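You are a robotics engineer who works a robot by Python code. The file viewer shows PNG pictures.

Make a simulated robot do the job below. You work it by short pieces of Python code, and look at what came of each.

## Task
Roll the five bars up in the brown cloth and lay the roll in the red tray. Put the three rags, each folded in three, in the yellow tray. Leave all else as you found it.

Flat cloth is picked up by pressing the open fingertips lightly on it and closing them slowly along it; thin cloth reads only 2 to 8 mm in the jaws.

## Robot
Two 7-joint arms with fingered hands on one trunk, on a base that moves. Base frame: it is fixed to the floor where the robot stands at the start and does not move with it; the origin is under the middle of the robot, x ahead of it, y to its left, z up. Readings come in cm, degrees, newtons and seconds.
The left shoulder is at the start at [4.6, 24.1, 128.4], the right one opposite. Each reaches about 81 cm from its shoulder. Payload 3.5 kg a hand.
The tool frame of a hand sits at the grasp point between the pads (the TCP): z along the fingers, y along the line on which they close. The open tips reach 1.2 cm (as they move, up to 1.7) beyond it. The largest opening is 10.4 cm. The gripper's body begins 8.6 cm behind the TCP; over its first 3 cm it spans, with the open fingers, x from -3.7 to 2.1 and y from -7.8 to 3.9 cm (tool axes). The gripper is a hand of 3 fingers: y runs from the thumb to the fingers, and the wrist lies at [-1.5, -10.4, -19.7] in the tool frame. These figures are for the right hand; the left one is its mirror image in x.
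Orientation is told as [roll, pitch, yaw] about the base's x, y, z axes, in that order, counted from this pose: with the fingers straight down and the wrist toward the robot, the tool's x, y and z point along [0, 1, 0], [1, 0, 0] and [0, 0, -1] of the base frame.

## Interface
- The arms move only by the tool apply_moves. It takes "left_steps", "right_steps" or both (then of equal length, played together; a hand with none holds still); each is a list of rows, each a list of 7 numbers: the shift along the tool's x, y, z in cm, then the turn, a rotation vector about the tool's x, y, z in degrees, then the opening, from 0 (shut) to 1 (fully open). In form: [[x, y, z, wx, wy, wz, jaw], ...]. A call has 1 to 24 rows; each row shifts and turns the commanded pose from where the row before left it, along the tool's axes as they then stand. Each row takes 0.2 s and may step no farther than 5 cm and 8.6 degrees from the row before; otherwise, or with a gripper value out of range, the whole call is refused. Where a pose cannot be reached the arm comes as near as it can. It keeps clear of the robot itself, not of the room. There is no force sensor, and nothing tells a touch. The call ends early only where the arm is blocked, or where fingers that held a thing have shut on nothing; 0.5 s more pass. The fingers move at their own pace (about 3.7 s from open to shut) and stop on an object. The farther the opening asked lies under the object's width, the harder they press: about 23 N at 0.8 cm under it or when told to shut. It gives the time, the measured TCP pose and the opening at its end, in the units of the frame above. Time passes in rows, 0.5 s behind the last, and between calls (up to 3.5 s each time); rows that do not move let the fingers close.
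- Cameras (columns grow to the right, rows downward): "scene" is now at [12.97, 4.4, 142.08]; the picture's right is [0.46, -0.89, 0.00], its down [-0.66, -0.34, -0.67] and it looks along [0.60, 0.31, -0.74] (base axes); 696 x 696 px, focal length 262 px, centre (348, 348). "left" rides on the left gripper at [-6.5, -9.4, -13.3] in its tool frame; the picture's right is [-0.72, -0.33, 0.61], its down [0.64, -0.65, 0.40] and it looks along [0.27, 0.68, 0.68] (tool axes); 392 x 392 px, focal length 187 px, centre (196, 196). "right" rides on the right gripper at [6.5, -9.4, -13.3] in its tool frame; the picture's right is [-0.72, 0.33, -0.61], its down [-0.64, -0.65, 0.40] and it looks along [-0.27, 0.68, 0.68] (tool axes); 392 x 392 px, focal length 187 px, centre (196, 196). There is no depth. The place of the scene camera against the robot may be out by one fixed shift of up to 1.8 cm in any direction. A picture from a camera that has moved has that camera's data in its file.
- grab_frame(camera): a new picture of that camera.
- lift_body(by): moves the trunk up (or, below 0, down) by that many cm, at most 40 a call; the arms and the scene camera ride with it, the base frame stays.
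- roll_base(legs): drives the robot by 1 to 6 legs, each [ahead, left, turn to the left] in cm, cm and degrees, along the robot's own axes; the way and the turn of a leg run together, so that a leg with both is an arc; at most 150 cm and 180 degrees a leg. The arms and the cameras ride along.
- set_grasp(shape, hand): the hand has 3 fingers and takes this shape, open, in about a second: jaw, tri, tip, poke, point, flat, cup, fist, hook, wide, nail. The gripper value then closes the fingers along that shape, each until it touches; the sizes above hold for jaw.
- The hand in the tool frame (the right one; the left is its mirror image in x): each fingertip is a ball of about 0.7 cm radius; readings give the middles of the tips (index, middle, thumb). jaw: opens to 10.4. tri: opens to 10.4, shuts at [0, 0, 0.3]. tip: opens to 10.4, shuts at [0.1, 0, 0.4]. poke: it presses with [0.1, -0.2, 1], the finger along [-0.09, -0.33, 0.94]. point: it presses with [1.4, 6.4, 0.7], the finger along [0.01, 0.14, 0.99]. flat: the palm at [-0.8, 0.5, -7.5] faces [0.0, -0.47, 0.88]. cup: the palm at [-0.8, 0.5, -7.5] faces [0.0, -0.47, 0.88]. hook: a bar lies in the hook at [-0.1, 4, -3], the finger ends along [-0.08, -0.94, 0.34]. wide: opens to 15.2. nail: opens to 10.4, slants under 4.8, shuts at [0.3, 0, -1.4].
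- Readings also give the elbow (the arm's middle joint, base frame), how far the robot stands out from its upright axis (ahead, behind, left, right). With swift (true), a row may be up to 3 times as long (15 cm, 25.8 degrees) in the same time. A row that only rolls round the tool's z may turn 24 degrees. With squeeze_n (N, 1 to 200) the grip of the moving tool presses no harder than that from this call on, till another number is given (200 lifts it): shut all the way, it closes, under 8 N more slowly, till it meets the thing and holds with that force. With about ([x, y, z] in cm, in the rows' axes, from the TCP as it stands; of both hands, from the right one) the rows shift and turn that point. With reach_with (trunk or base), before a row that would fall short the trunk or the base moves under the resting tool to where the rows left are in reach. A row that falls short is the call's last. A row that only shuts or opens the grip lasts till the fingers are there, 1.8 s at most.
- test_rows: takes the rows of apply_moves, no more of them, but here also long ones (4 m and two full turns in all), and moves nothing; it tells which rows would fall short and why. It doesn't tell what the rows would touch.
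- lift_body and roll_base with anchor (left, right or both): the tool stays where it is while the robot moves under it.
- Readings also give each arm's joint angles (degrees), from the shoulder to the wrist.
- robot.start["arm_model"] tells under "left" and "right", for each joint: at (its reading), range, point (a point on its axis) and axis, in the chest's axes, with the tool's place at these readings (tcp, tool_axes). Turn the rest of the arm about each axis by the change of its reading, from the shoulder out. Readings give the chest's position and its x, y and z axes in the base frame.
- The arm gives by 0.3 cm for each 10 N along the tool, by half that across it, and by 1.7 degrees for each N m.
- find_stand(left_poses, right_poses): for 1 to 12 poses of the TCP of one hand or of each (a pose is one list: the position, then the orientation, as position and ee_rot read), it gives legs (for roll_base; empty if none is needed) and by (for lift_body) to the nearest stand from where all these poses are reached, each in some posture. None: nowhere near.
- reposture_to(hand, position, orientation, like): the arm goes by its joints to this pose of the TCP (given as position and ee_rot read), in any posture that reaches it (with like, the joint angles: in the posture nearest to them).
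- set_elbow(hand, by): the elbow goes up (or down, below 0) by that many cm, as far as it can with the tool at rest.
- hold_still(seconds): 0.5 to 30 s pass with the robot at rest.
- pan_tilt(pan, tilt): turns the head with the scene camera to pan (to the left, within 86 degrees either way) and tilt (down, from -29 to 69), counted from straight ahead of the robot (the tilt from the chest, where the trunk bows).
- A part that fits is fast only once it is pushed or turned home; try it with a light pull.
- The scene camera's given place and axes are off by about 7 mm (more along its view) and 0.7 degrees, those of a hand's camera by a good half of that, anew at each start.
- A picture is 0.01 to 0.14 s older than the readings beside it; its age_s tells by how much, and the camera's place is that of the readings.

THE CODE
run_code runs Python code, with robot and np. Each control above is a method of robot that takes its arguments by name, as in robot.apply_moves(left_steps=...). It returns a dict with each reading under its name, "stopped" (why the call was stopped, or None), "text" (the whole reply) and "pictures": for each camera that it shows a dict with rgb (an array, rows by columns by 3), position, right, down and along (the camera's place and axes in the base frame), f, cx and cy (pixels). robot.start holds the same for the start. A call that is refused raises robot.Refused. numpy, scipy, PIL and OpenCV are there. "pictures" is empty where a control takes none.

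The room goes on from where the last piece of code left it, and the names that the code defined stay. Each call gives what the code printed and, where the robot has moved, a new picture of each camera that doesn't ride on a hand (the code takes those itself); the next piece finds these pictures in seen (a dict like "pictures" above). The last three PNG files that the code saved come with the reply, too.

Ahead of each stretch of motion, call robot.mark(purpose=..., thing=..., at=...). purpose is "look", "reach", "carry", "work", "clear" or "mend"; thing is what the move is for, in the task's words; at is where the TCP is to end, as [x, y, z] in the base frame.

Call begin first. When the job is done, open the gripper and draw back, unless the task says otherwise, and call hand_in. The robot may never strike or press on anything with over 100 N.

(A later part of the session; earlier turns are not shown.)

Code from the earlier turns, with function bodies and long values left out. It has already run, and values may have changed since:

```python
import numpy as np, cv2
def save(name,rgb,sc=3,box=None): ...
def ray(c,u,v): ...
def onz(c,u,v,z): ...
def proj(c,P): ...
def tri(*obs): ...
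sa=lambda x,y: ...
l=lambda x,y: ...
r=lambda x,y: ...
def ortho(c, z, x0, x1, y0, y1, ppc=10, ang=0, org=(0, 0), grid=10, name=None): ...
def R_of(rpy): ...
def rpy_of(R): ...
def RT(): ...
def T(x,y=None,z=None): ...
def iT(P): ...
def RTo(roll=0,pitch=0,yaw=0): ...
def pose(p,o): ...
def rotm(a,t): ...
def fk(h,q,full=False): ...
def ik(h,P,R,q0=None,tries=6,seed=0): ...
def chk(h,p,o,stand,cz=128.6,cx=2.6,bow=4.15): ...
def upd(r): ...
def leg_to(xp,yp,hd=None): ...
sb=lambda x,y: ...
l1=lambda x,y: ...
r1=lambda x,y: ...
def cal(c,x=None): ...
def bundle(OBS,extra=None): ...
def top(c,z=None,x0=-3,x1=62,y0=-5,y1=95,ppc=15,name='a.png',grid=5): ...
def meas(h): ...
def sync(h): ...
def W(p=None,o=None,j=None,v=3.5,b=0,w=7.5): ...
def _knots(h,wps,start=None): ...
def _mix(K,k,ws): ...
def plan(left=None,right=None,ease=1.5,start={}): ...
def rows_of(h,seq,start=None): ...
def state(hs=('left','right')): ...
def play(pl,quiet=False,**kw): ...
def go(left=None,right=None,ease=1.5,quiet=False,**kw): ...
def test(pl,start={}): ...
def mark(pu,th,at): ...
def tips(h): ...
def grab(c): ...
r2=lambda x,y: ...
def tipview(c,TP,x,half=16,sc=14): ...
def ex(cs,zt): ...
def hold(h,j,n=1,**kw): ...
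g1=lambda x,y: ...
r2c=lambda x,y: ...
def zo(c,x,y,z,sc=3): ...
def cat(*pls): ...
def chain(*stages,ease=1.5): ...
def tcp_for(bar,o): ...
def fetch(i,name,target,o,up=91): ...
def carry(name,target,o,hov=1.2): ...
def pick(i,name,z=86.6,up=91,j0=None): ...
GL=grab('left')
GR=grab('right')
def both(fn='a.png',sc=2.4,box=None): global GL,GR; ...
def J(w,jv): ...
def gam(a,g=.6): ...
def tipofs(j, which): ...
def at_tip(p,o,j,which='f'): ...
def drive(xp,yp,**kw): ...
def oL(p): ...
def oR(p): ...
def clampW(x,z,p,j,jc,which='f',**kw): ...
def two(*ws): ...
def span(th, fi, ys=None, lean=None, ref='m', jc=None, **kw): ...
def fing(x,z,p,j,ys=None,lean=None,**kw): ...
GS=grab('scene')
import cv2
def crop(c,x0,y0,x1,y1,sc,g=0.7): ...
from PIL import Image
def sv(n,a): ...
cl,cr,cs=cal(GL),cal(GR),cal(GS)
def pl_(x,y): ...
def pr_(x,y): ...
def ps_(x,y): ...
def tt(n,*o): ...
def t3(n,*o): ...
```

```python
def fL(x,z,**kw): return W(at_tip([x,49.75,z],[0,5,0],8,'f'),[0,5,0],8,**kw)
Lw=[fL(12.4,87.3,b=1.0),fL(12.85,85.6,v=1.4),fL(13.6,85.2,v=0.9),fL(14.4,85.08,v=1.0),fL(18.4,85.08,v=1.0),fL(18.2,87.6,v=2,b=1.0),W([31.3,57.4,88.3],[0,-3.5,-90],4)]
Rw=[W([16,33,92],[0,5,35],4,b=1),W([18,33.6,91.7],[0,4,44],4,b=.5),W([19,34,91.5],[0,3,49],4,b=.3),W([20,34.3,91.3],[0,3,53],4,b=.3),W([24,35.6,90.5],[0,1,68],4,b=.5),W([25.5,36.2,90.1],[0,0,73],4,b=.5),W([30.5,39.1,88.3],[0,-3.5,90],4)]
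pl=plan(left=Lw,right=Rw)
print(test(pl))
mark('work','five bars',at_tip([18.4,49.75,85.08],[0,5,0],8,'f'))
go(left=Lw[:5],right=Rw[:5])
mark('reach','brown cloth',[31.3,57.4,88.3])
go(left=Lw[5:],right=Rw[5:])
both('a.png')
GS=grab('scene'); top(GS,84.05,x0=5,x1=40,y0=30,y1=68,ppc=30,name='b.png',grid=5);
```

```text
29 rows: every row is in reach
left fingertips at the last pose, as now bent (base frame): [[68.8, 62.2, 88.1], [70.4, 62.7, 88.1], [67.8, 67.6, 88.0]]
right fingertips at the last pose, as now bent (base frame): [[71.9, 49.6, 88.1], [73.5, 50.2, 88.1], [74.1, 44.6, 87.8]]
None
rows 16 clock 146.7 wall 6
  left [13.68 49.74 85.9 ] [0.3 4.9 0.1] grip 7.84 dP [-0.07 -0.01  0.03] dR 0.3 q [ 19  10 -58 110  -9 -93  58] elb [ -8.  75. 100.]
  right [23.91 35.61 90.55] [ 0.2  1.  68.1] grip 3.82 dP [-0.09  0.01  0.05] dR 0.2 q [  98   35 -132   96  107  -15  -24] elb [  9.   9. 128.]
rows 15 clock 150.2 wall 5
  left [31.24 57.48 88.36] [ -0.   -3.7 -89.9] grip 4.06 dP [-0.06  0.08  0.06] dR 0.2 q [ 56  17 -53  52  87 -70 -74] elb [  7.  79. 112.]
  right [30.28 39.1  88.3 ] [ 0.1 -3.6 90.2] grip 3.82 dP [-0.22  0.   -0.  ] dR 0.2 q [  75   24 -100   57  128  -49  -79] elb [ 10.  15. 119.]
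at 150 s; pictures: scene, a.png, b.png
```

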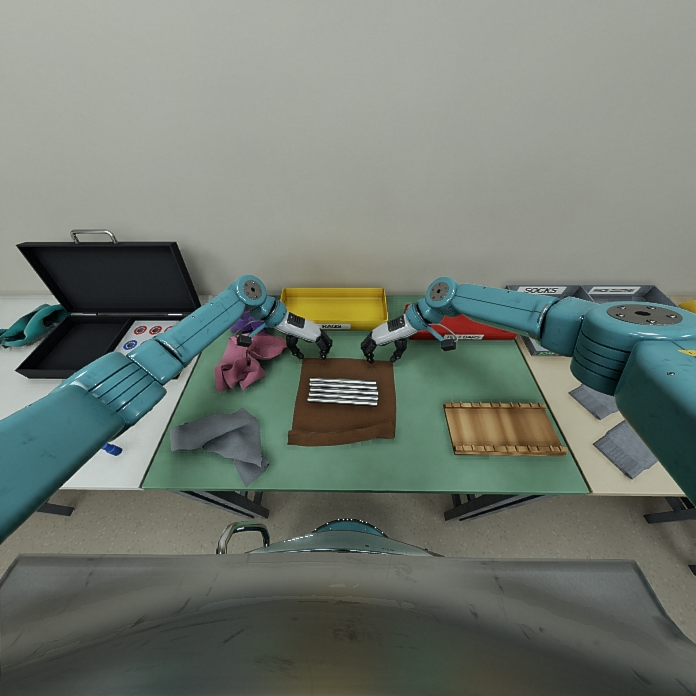

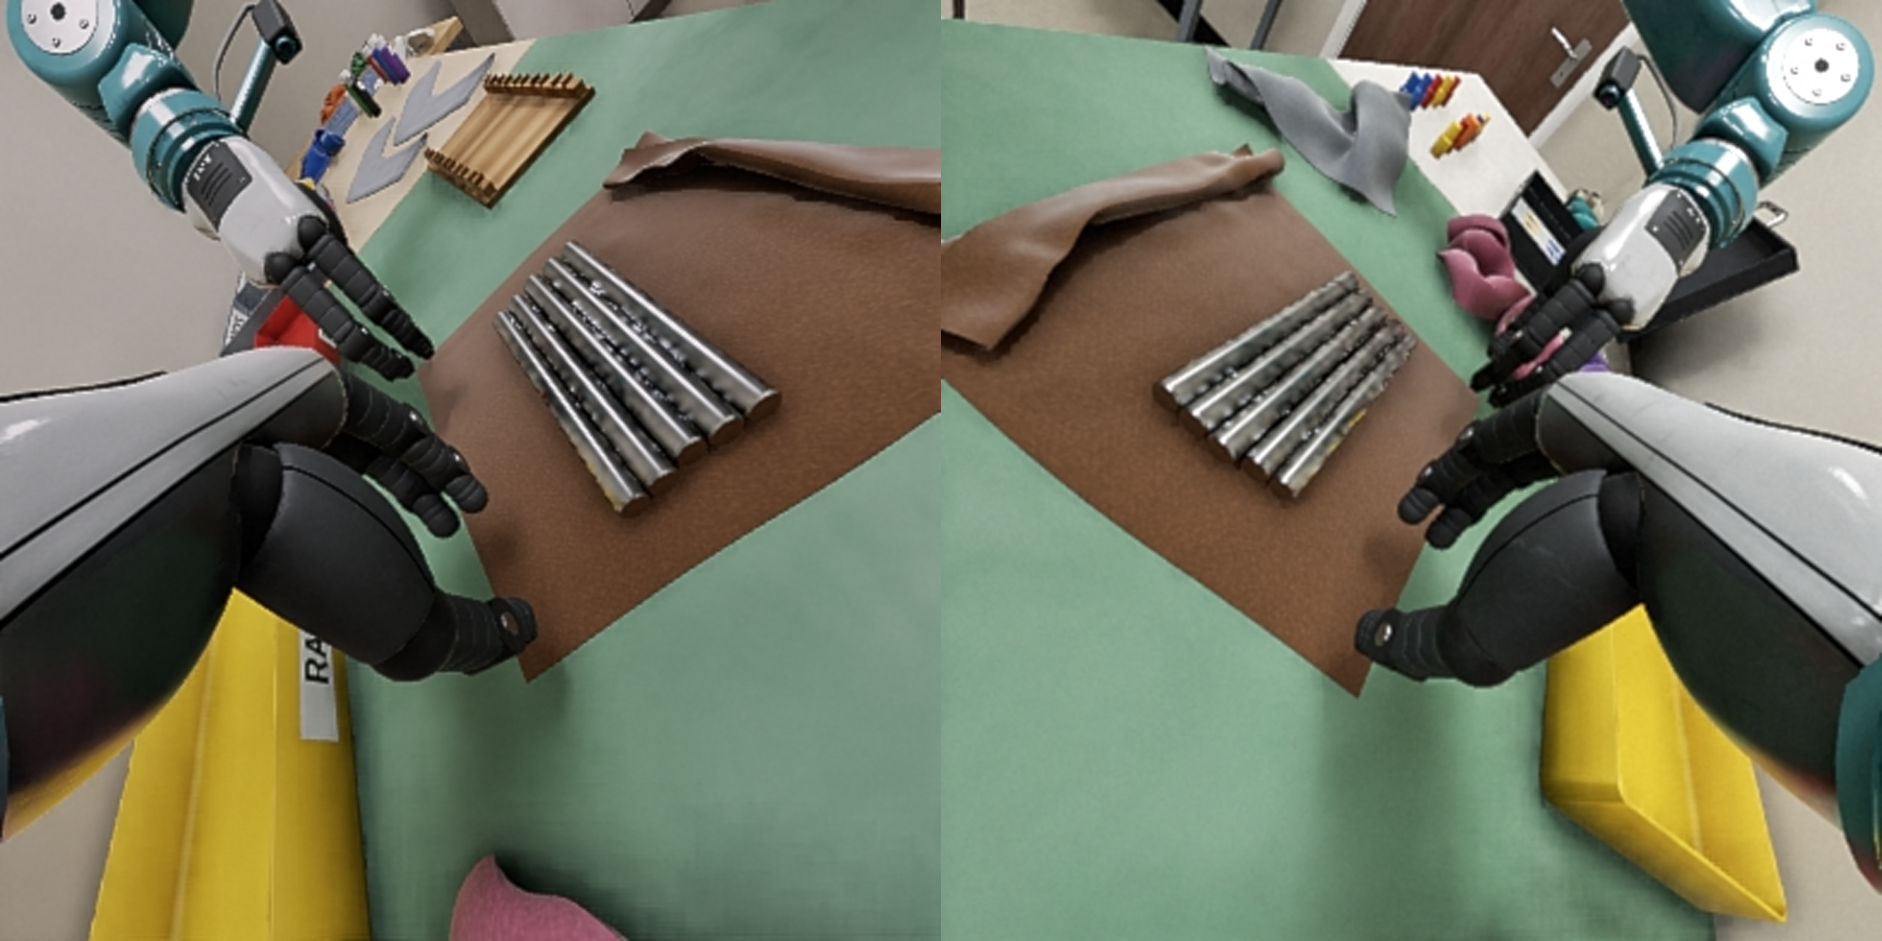

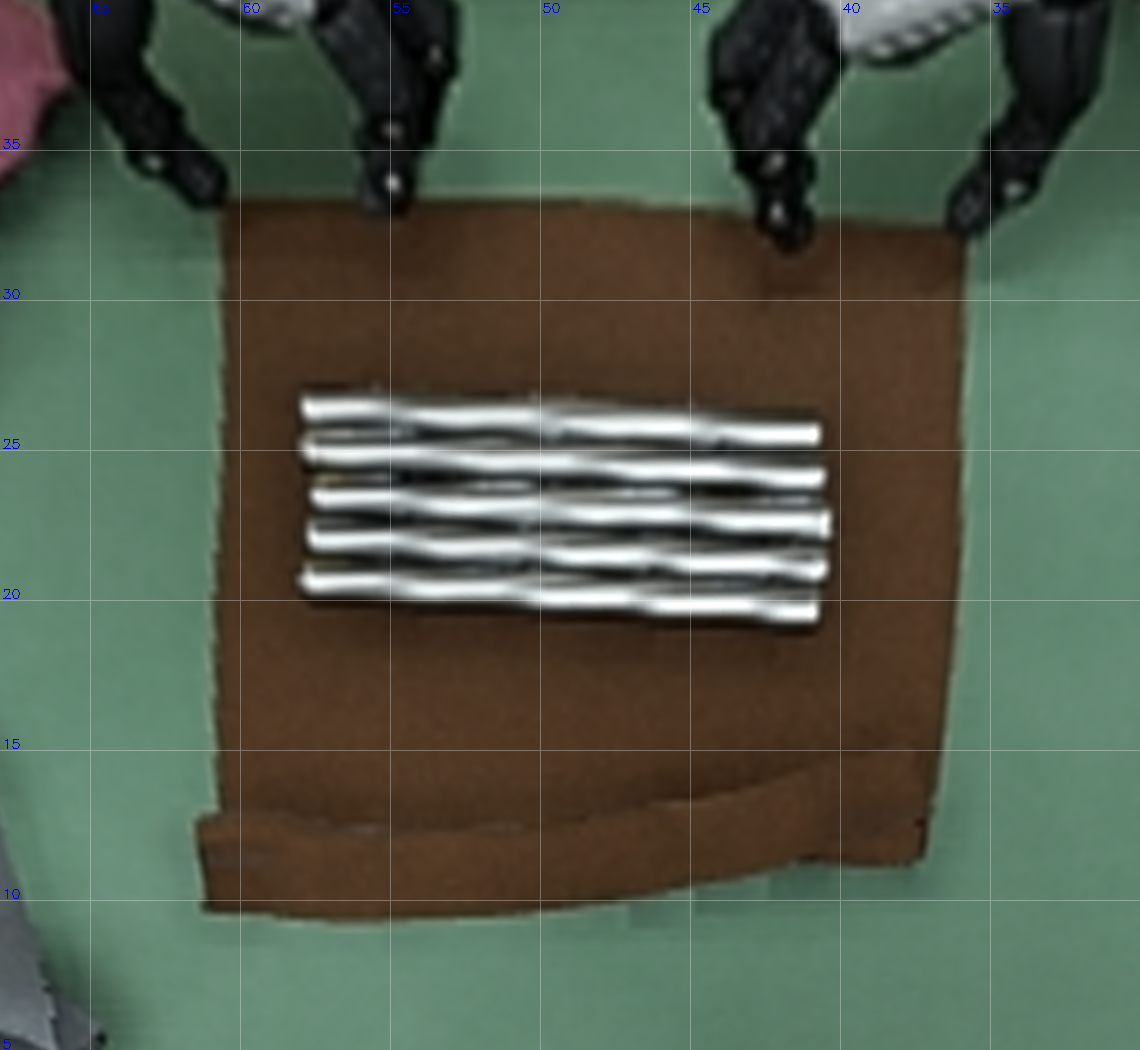

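```python
oLs,oRs=[0,-3.5,-90],[0,-3.5,90]
mark('reach','brown cloth',[32.45,55.25,85.2])
pl=chain(dict(left=[W([32.45,57.3,86.0],oLs,4,v=1.6),W([32.45,57.3,85.15],oLs,4,v=0.6)],right=[W([31.75,39.2,86.0],oRs,4,v=1.6),W([31.75,39.2,85.15],oRs,4,v=0.6)]))
play(pl)
print(tips('left'),tips('right'))
```

```text
rows 5 clock 151.5 wall 1
  left [32.39 57.3  85.41] [  0.1  -3.7 -89.9] grip 4.1 dP [-0.06 -0.    0.26] dR 0.2 q [ 58  10 -52  36  88 -68 -84] elb [  8.  76. 112.]
  right [31.63 39.23 85.43] [-0.  -3.6 90.1] grip 3.9 dP [-0.12  0.03  0.28] dR 0.1 q [ 71  17 -96  42 129 -53 -86] elb [ 10.  18. 116.]
[[31.87009772 54.56152189 85.24531399]
 [33.53009816 54.61127535 85.19508287]
 [32.38050049 60.07032856 84.88002219]] [[31.00195714 41.94906468 85.19034344]
 [32.73188592 41.9913772  85.20283533]
 [31.63160087 36.42416044 84.95289481]]
at 151 s; pictures: scene
```

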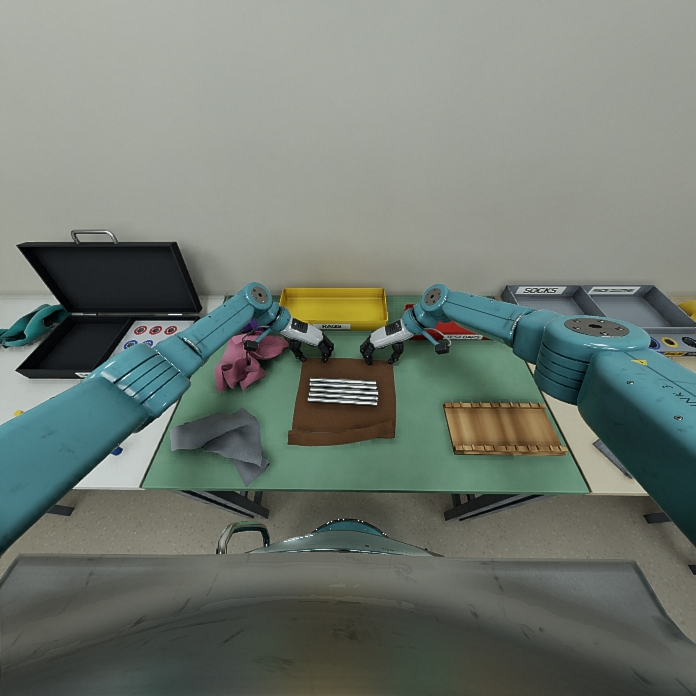

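```python
oLs,oRs=[0,-0.5,-90],[0,-0.5,90]
pl=chain(dict(left=[W([32.45,57.3,85.1],oLs,4,w=2),J(W([32.45,55.3,85.12],oLs,0),0.3)],right=[W([31.75,39.2,85.12],oRs,4,w=2),J(W([31.75,41.2,85.14],oRs,0),0.3)]),dict(n=1,left=0,right=0))
play(pl)
print(tips('left'),tips('right'))
both('a.png')
```

```text
rows 18 clock 155.6 wall 15
  left [32.42 55.34 85.24] [  0.1  -0.6 -89.9] grip 0.51 dP [-0.03  0.04  0.12] dR 0.2 q [ 59   8 -54  36  84 -67 -80] elb [  8.  74. 113.]
  right [31.59 41.15 85.15] [ 0.  -0.7 90. ] grip 0.31 dP [-0.16 -0.05  0.01] dR 0.2 q [ 72  14 -98  42 126 -52 -81] elb [ 10.  20. 117.]
[[32.06648314 54.33664837 84.83986661]
 [33.5050941  54.81251145 85.15743997]
 [32.53345473 55.65180029 85.24694516]] [[30.4655224  41.54133444 84.9447803 ]
 [32.6555224  41.87192066 84.89881564]
 [31.6455224  40.84857603 85.16633341]]
at 156 s; pictures: scene, a.png
```

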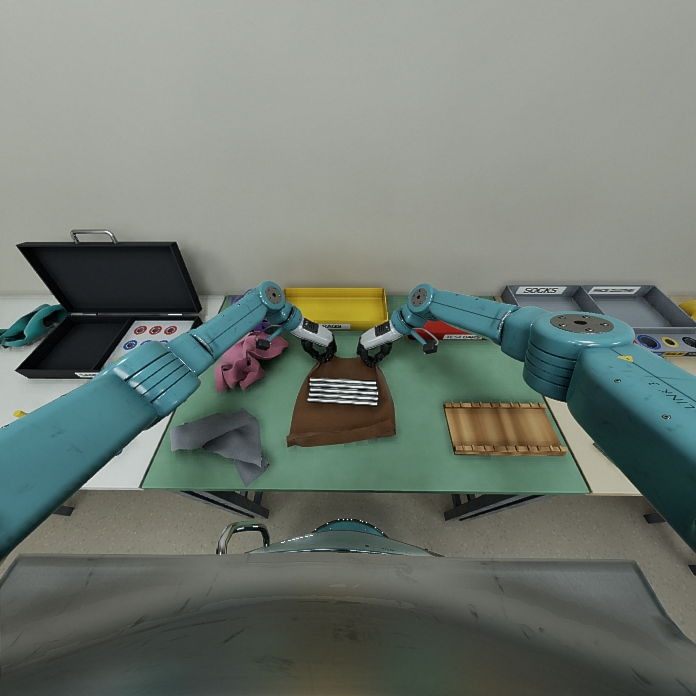

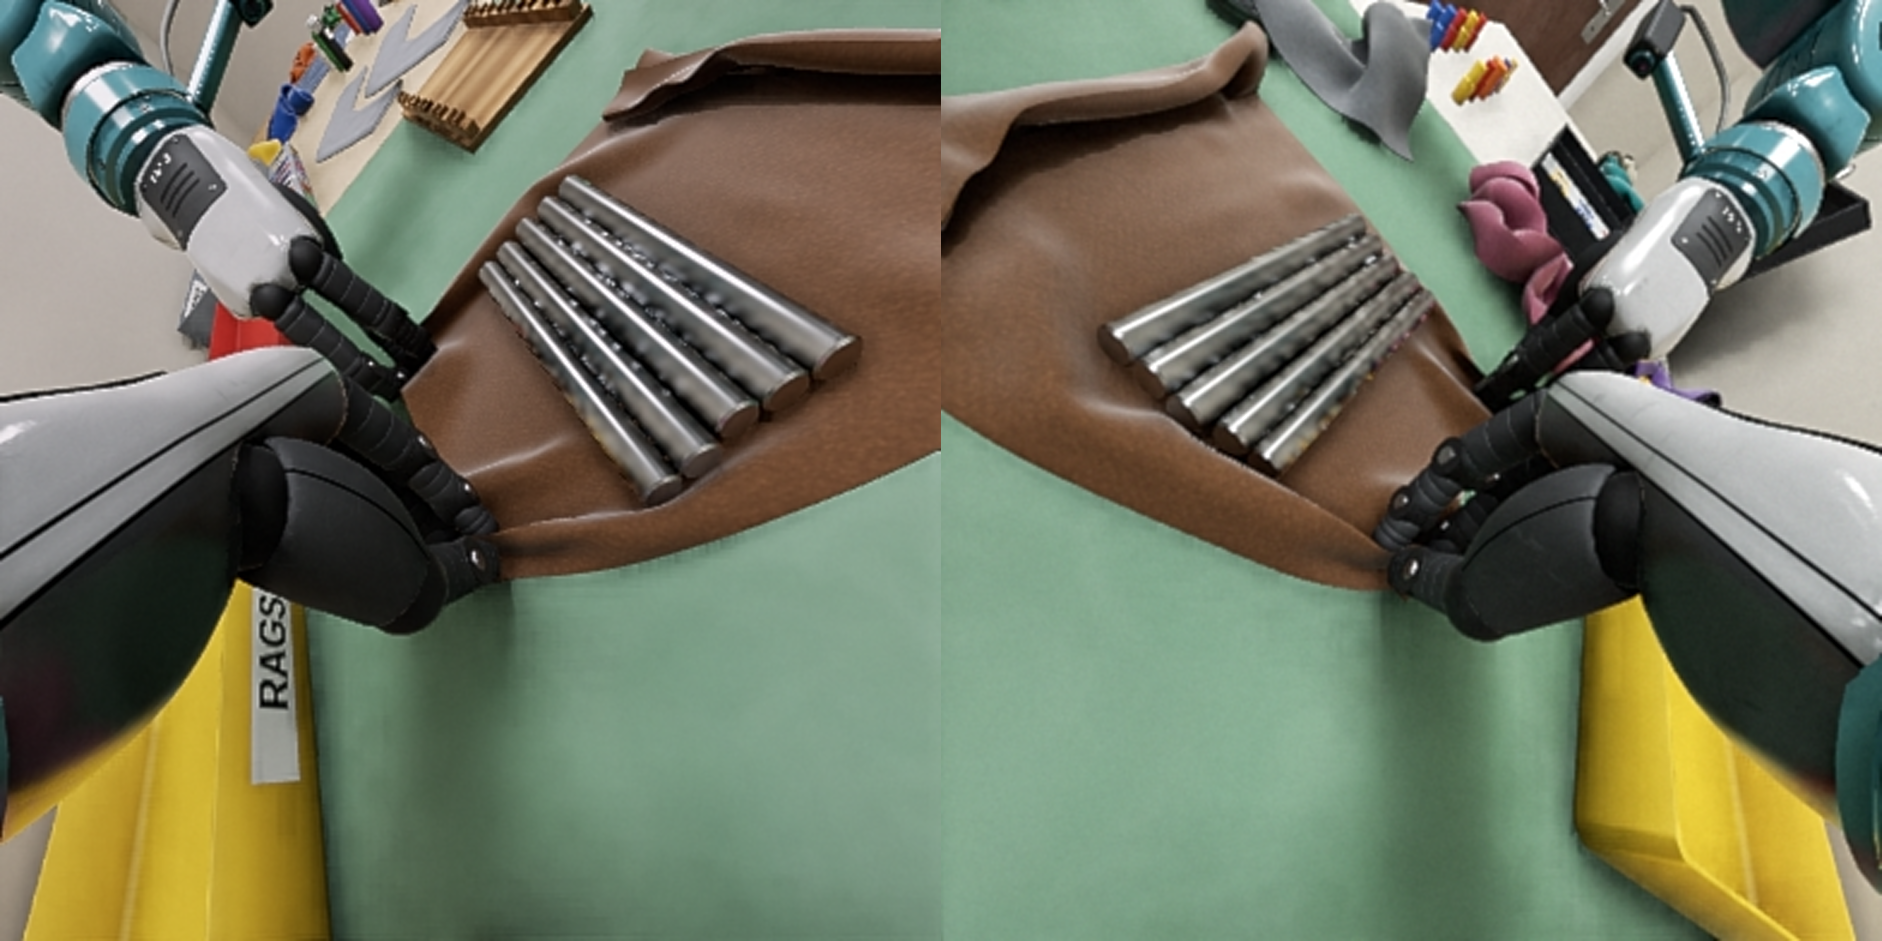

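```python
def FL(x,z,t,**kw): return W([x+0.35,55.3,z],[t,-0.5,-90],0,**kw)
def FR(x,z,t,**kw): return W([x-0.35,41.2,z],[-t,-0.5,90],0,**kw)
path=[(31.6,87.6,8),(29.8,90.0,19),(26.6,91.3,31),(23.2,90.3,41),(20.9,88.6,45),(19.7,87.4,45)]
Lw=[FL(*p,v=2.0,b=0.8 if i<5 else 0) for i,p in enumerate(path)]
Rw=[FR(*p,v=2.0,b=0.8 if i<5 else 0) for i,p in enumerate(path)]
mark('work','brown cloth',[20.05,55.3,87.4])
go(left=Lw,right=Rw)
both('a.png')
GS=grab('scene'); sv('b.png',crop(GS,260,320,430,460,8))
```

```text
rows 10 clock 158.4 wall 25
  left [20.   55.35 87.45] [ 44.9  -0.6 -90. ] grip 0.31 dP [-0.05  0.05  0.05] dR 0.1 q [ 21  38 -57 114  18 -36 -39] elb [ -9.  89. 105.]
  right [19.28 41.11 87.42] [-45.   -0.7  89.9] grip 0.08 dP [-0.07 -0.09  0.02] dR 0.2 q [ 48  44 -92 115  -6 -34   5] elb [ -1.   5. 111.]
at 159 s; pictures: scene, a.png, b.png
```

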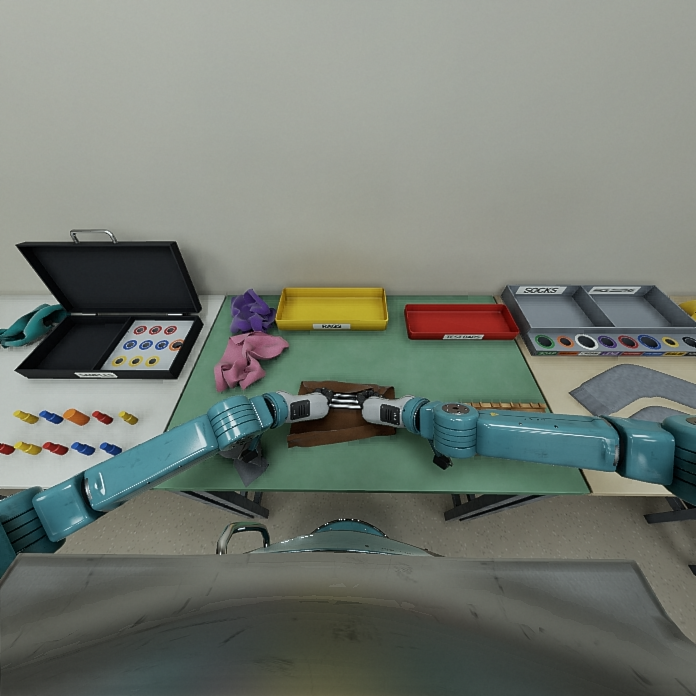

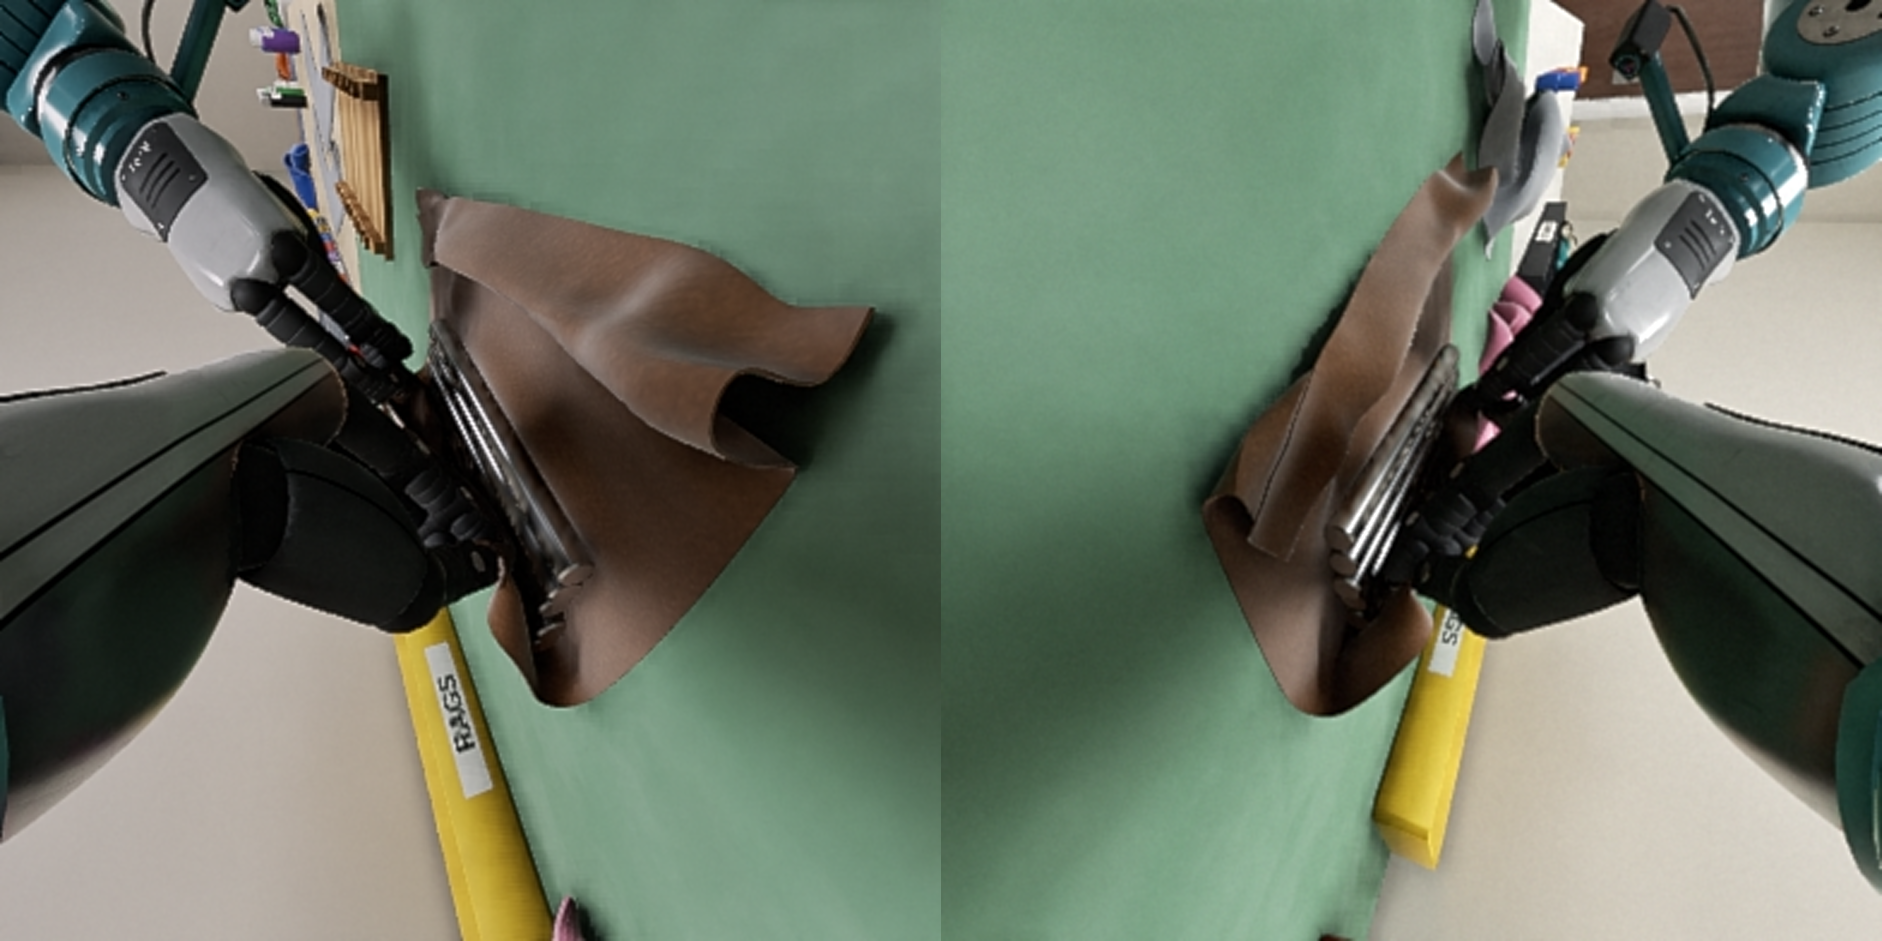

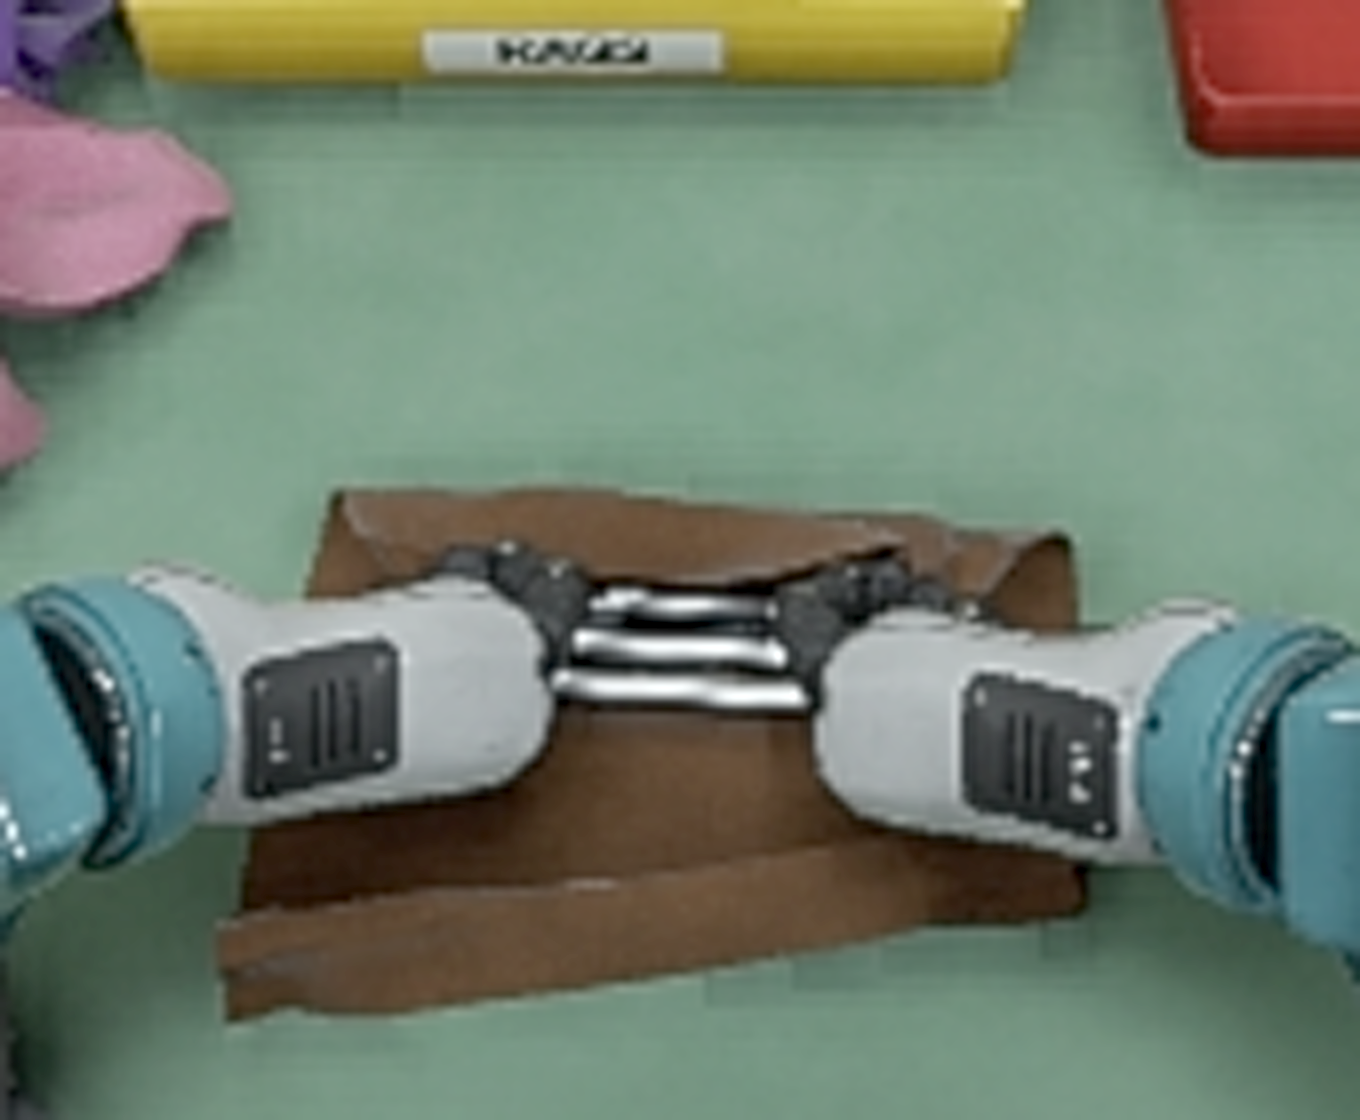

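```python
sv('a.png',crop(GL,140,110,290,310,6,0.5))
sv('b.png',crop(GR,120,110,270,310,6,0.5))
top(GS,85.7,x0=5,x1=35,y0=30,y1=68,ppc=30,name='c.png',grid=5);
print(tips('left'),tips('right'))
```

```text
[[20.17933501 54.46129019 87.07001984]
 [20.81780349 54.96369152 88.25165045]
 [20.21564058 55.62692753 87.60225241]] [[18.93658983 40.91142714 87.134735  ]
 [20.57939885 42.23999597 87.84401871]
 [19.70095811 41.30779608 88.14376066]]
at 159 s; pictures: a.png, b.png, c.png
```

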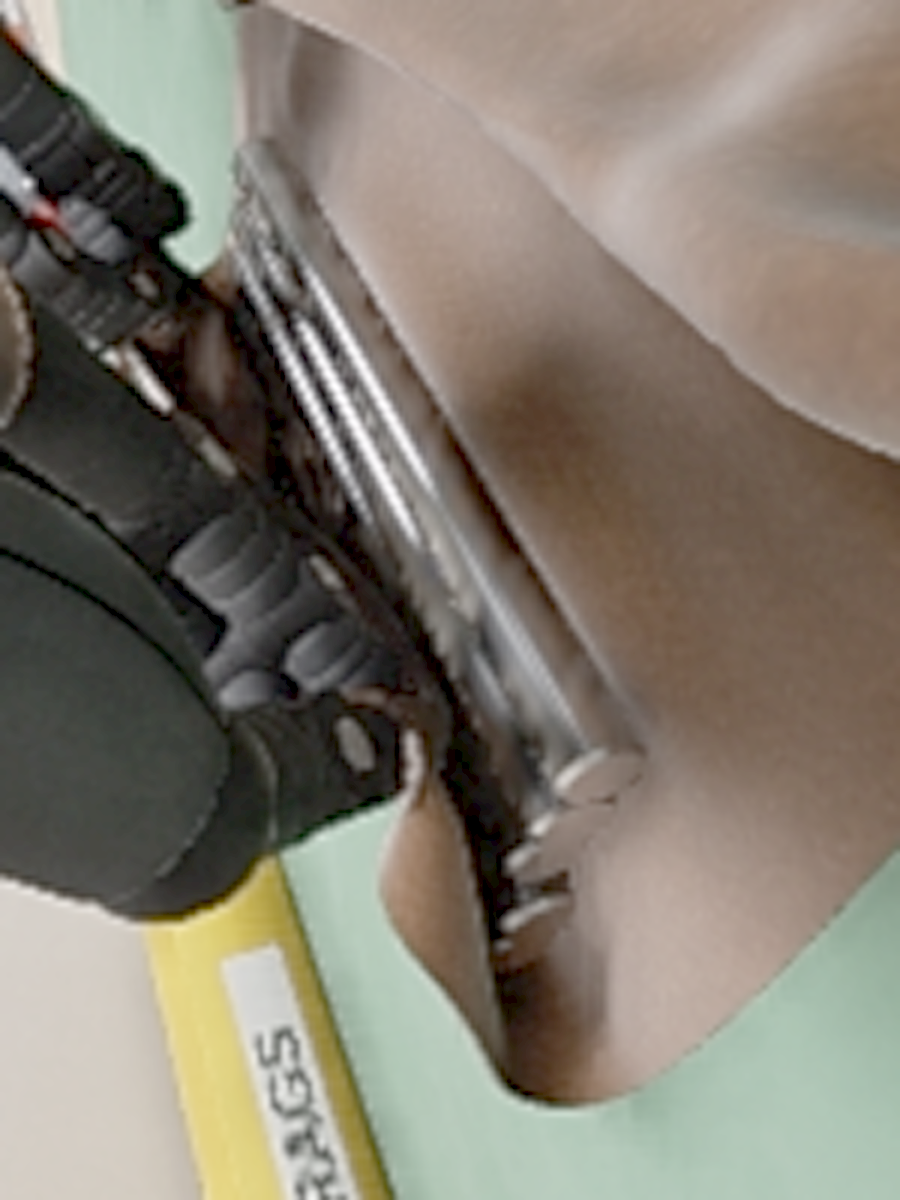

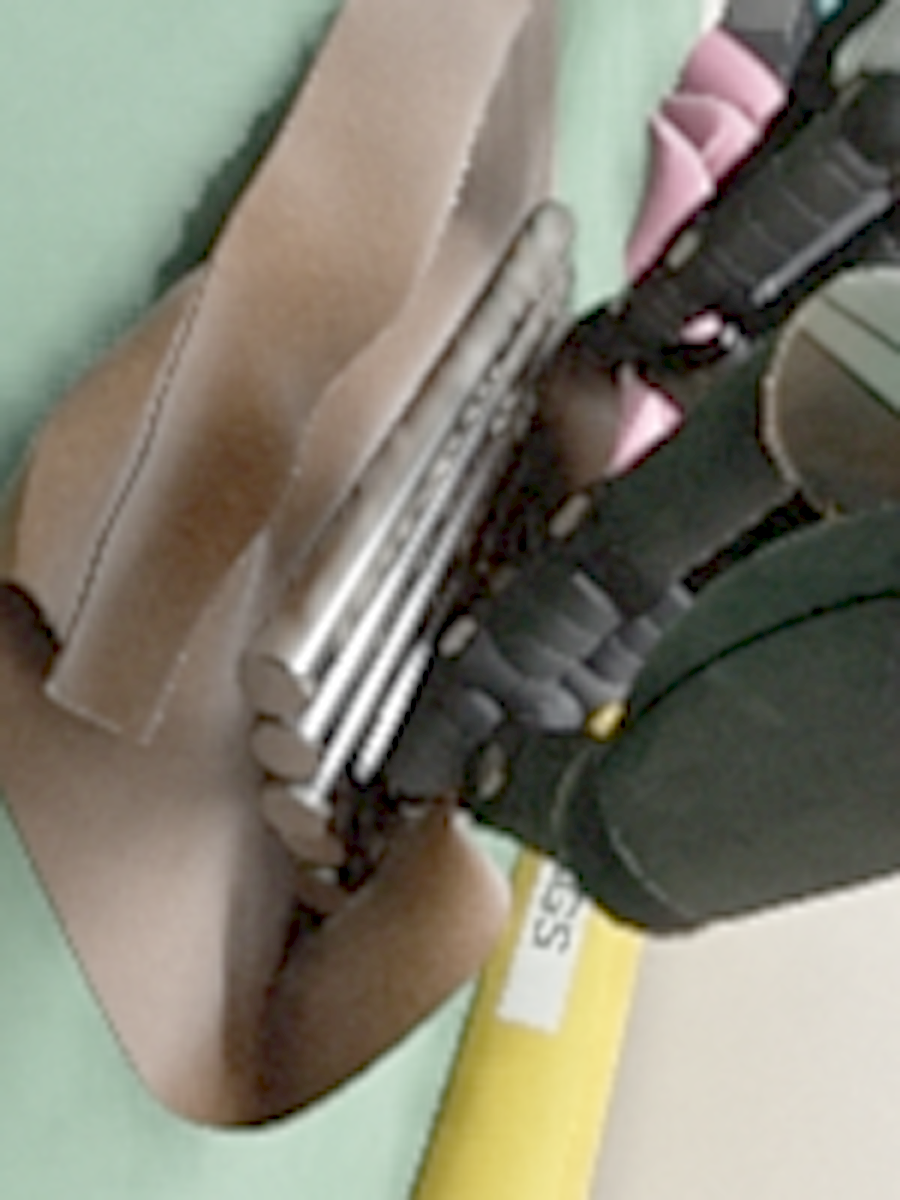

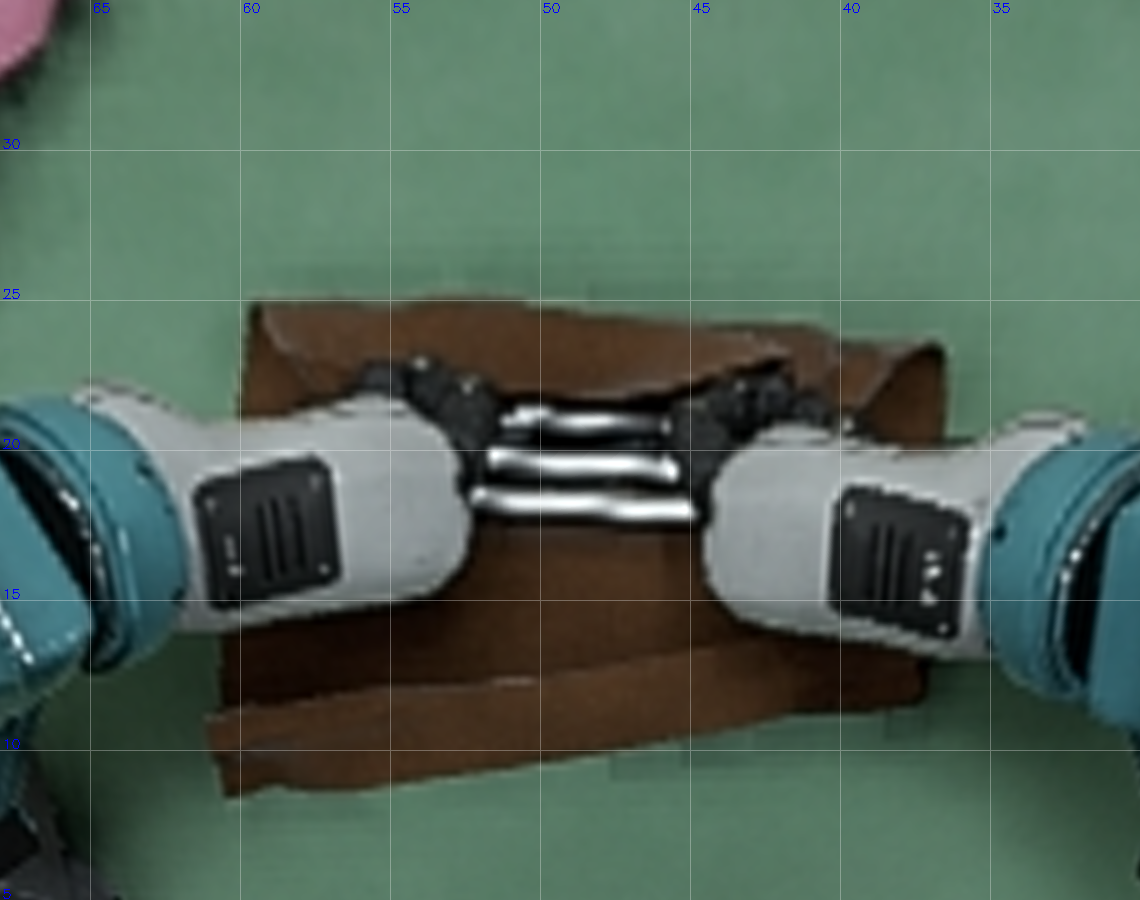

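```python
mark('clear','brown cloth',[10,57,90.5])
Lw=[W([19.6,55.6,87.2],[47,-0.5,-90],0,v=1),J(W([19.3,56.7,87.2],[47,-0.5,-90],2.6),0.55),W([15.5,57.6,88.2],[42,-0.5,-90],3.6,v=1.8,b=1),W([10,57.5,90.5],[10,-0.5,-90],4)]
Rw=[W([18.9,40.9,87.2],[-47,-0.5,90],0,v=1),J(W([18.6,39.8,87.2],[-47,-0.5,90],2.6),0.55),W([15.2,39.2,88.2],[-42,-0.5,90],3.6,v=1.8,b=1),W([10.5,39.8,90.5],[-10,-0.5,90],4)]
go(left=Lw,right=Rw)
both('a.png')
GS=grab('scene'); sv('b.png',crop(GS,260,340,430,470,8))
```

```text
rows 14 clock 162.1 wall 10
  left [ 9.88 57.5  90.55] [  9.8  -0.5 -90.1] grip 3.78 dP [-0.12  0.    0.05] dR 0.2 q [ 30  46 -57 126  56 -60 -31] elb [ -6.  92. 109.]
  right [10.39 39.73 90.54] [-10.   -0.6  90.1] grip 3.82 dP [-0.11 -0.07  0.04] dR 0.1 q [  73   49 -107  125   52  -34   -6] elb [  3.   3. 120.]
at 162 s; pictures: scene, a.png, b.png
```

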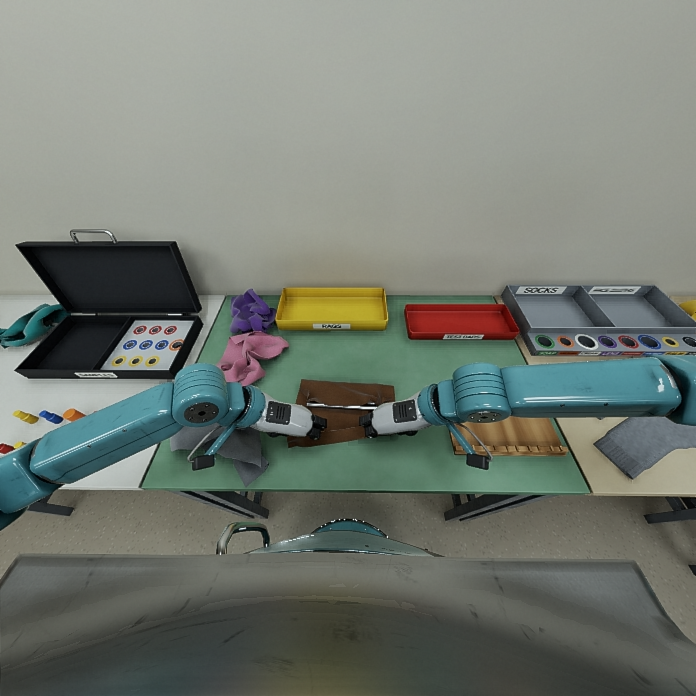

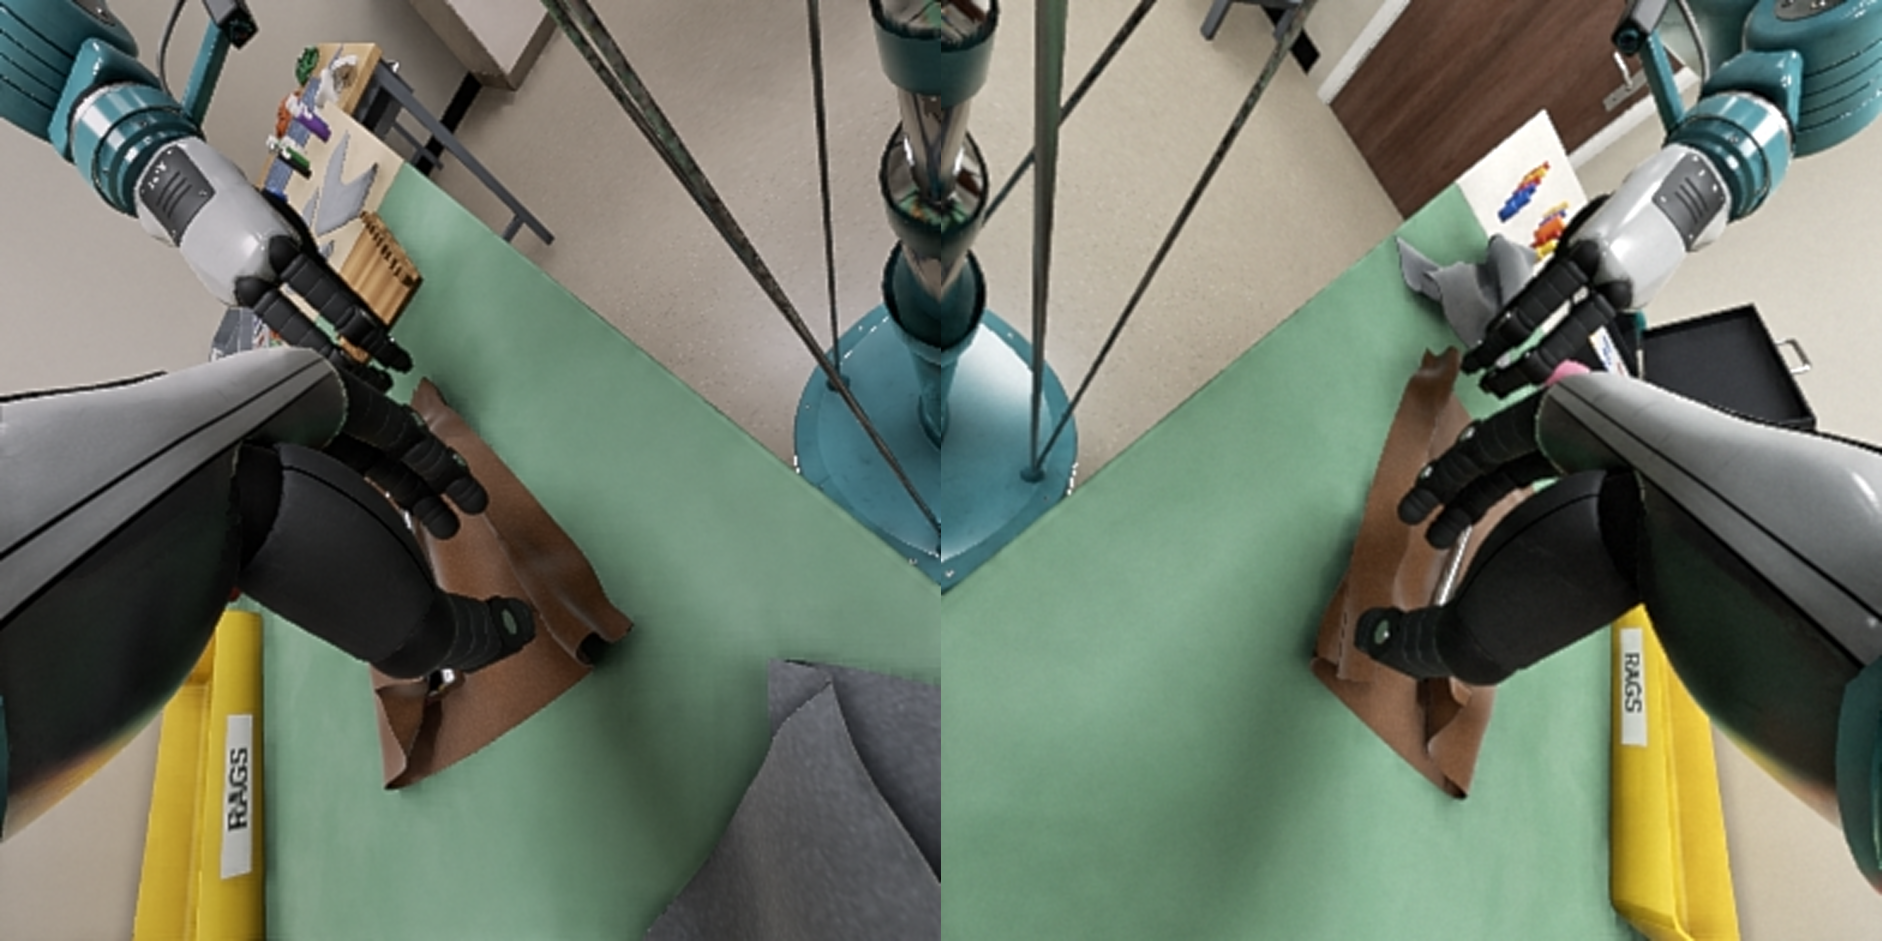

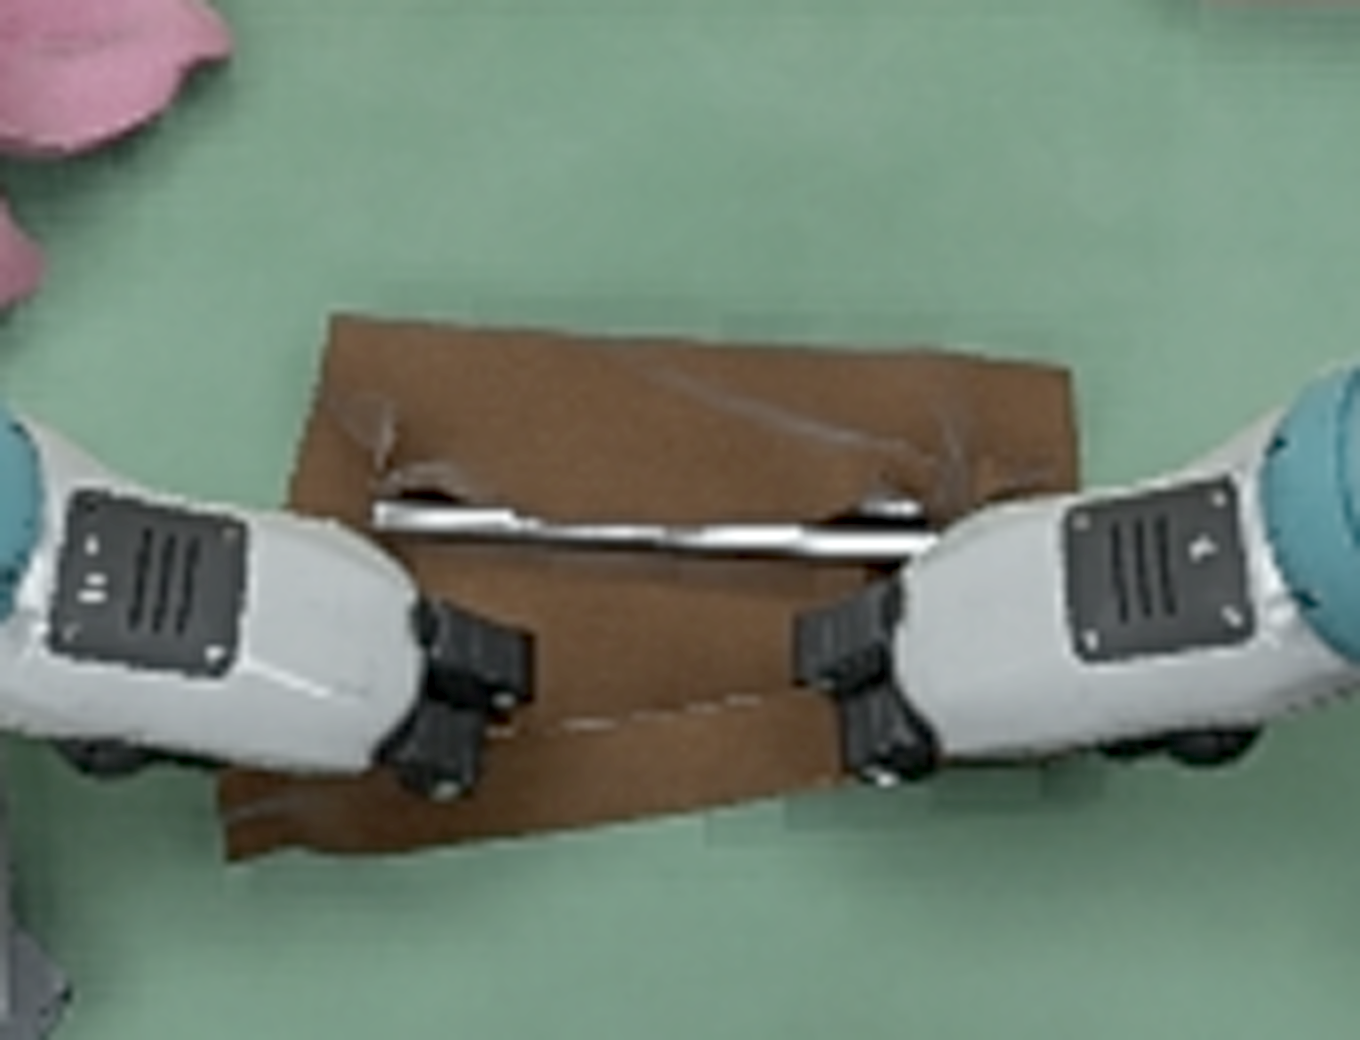

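```python
sv('a.png',np.hstack([crop(GL,145,145,275,340,6,0.6),crop(GR,135,135,265,330,6,0.6)]))
top(GS,85.0,x0=3,x1=30,y0=32,y1=66,ppc=36,name='b.png',grid=5);
a=top(GL,84.5,x0=3,x1=20,y0=32,y1=66,ppc=36,name=None,grid=5);b=top(GR,84.5,x0=3,x1=20,y0=32,y1=66,ppc=36,name=None,grid=5)
sv('c.png',gam(np.vstack([a,b]),0.7))
print(iT(cal(GL)['position']),iT(cal(GR)['position']))
```

```text
[  1.38039011  66.6529821  101.8365683 ] [  1.46816032  30.38311313 102.10689543]
at 162 s; pictures: a.png, b.png, c.png
```

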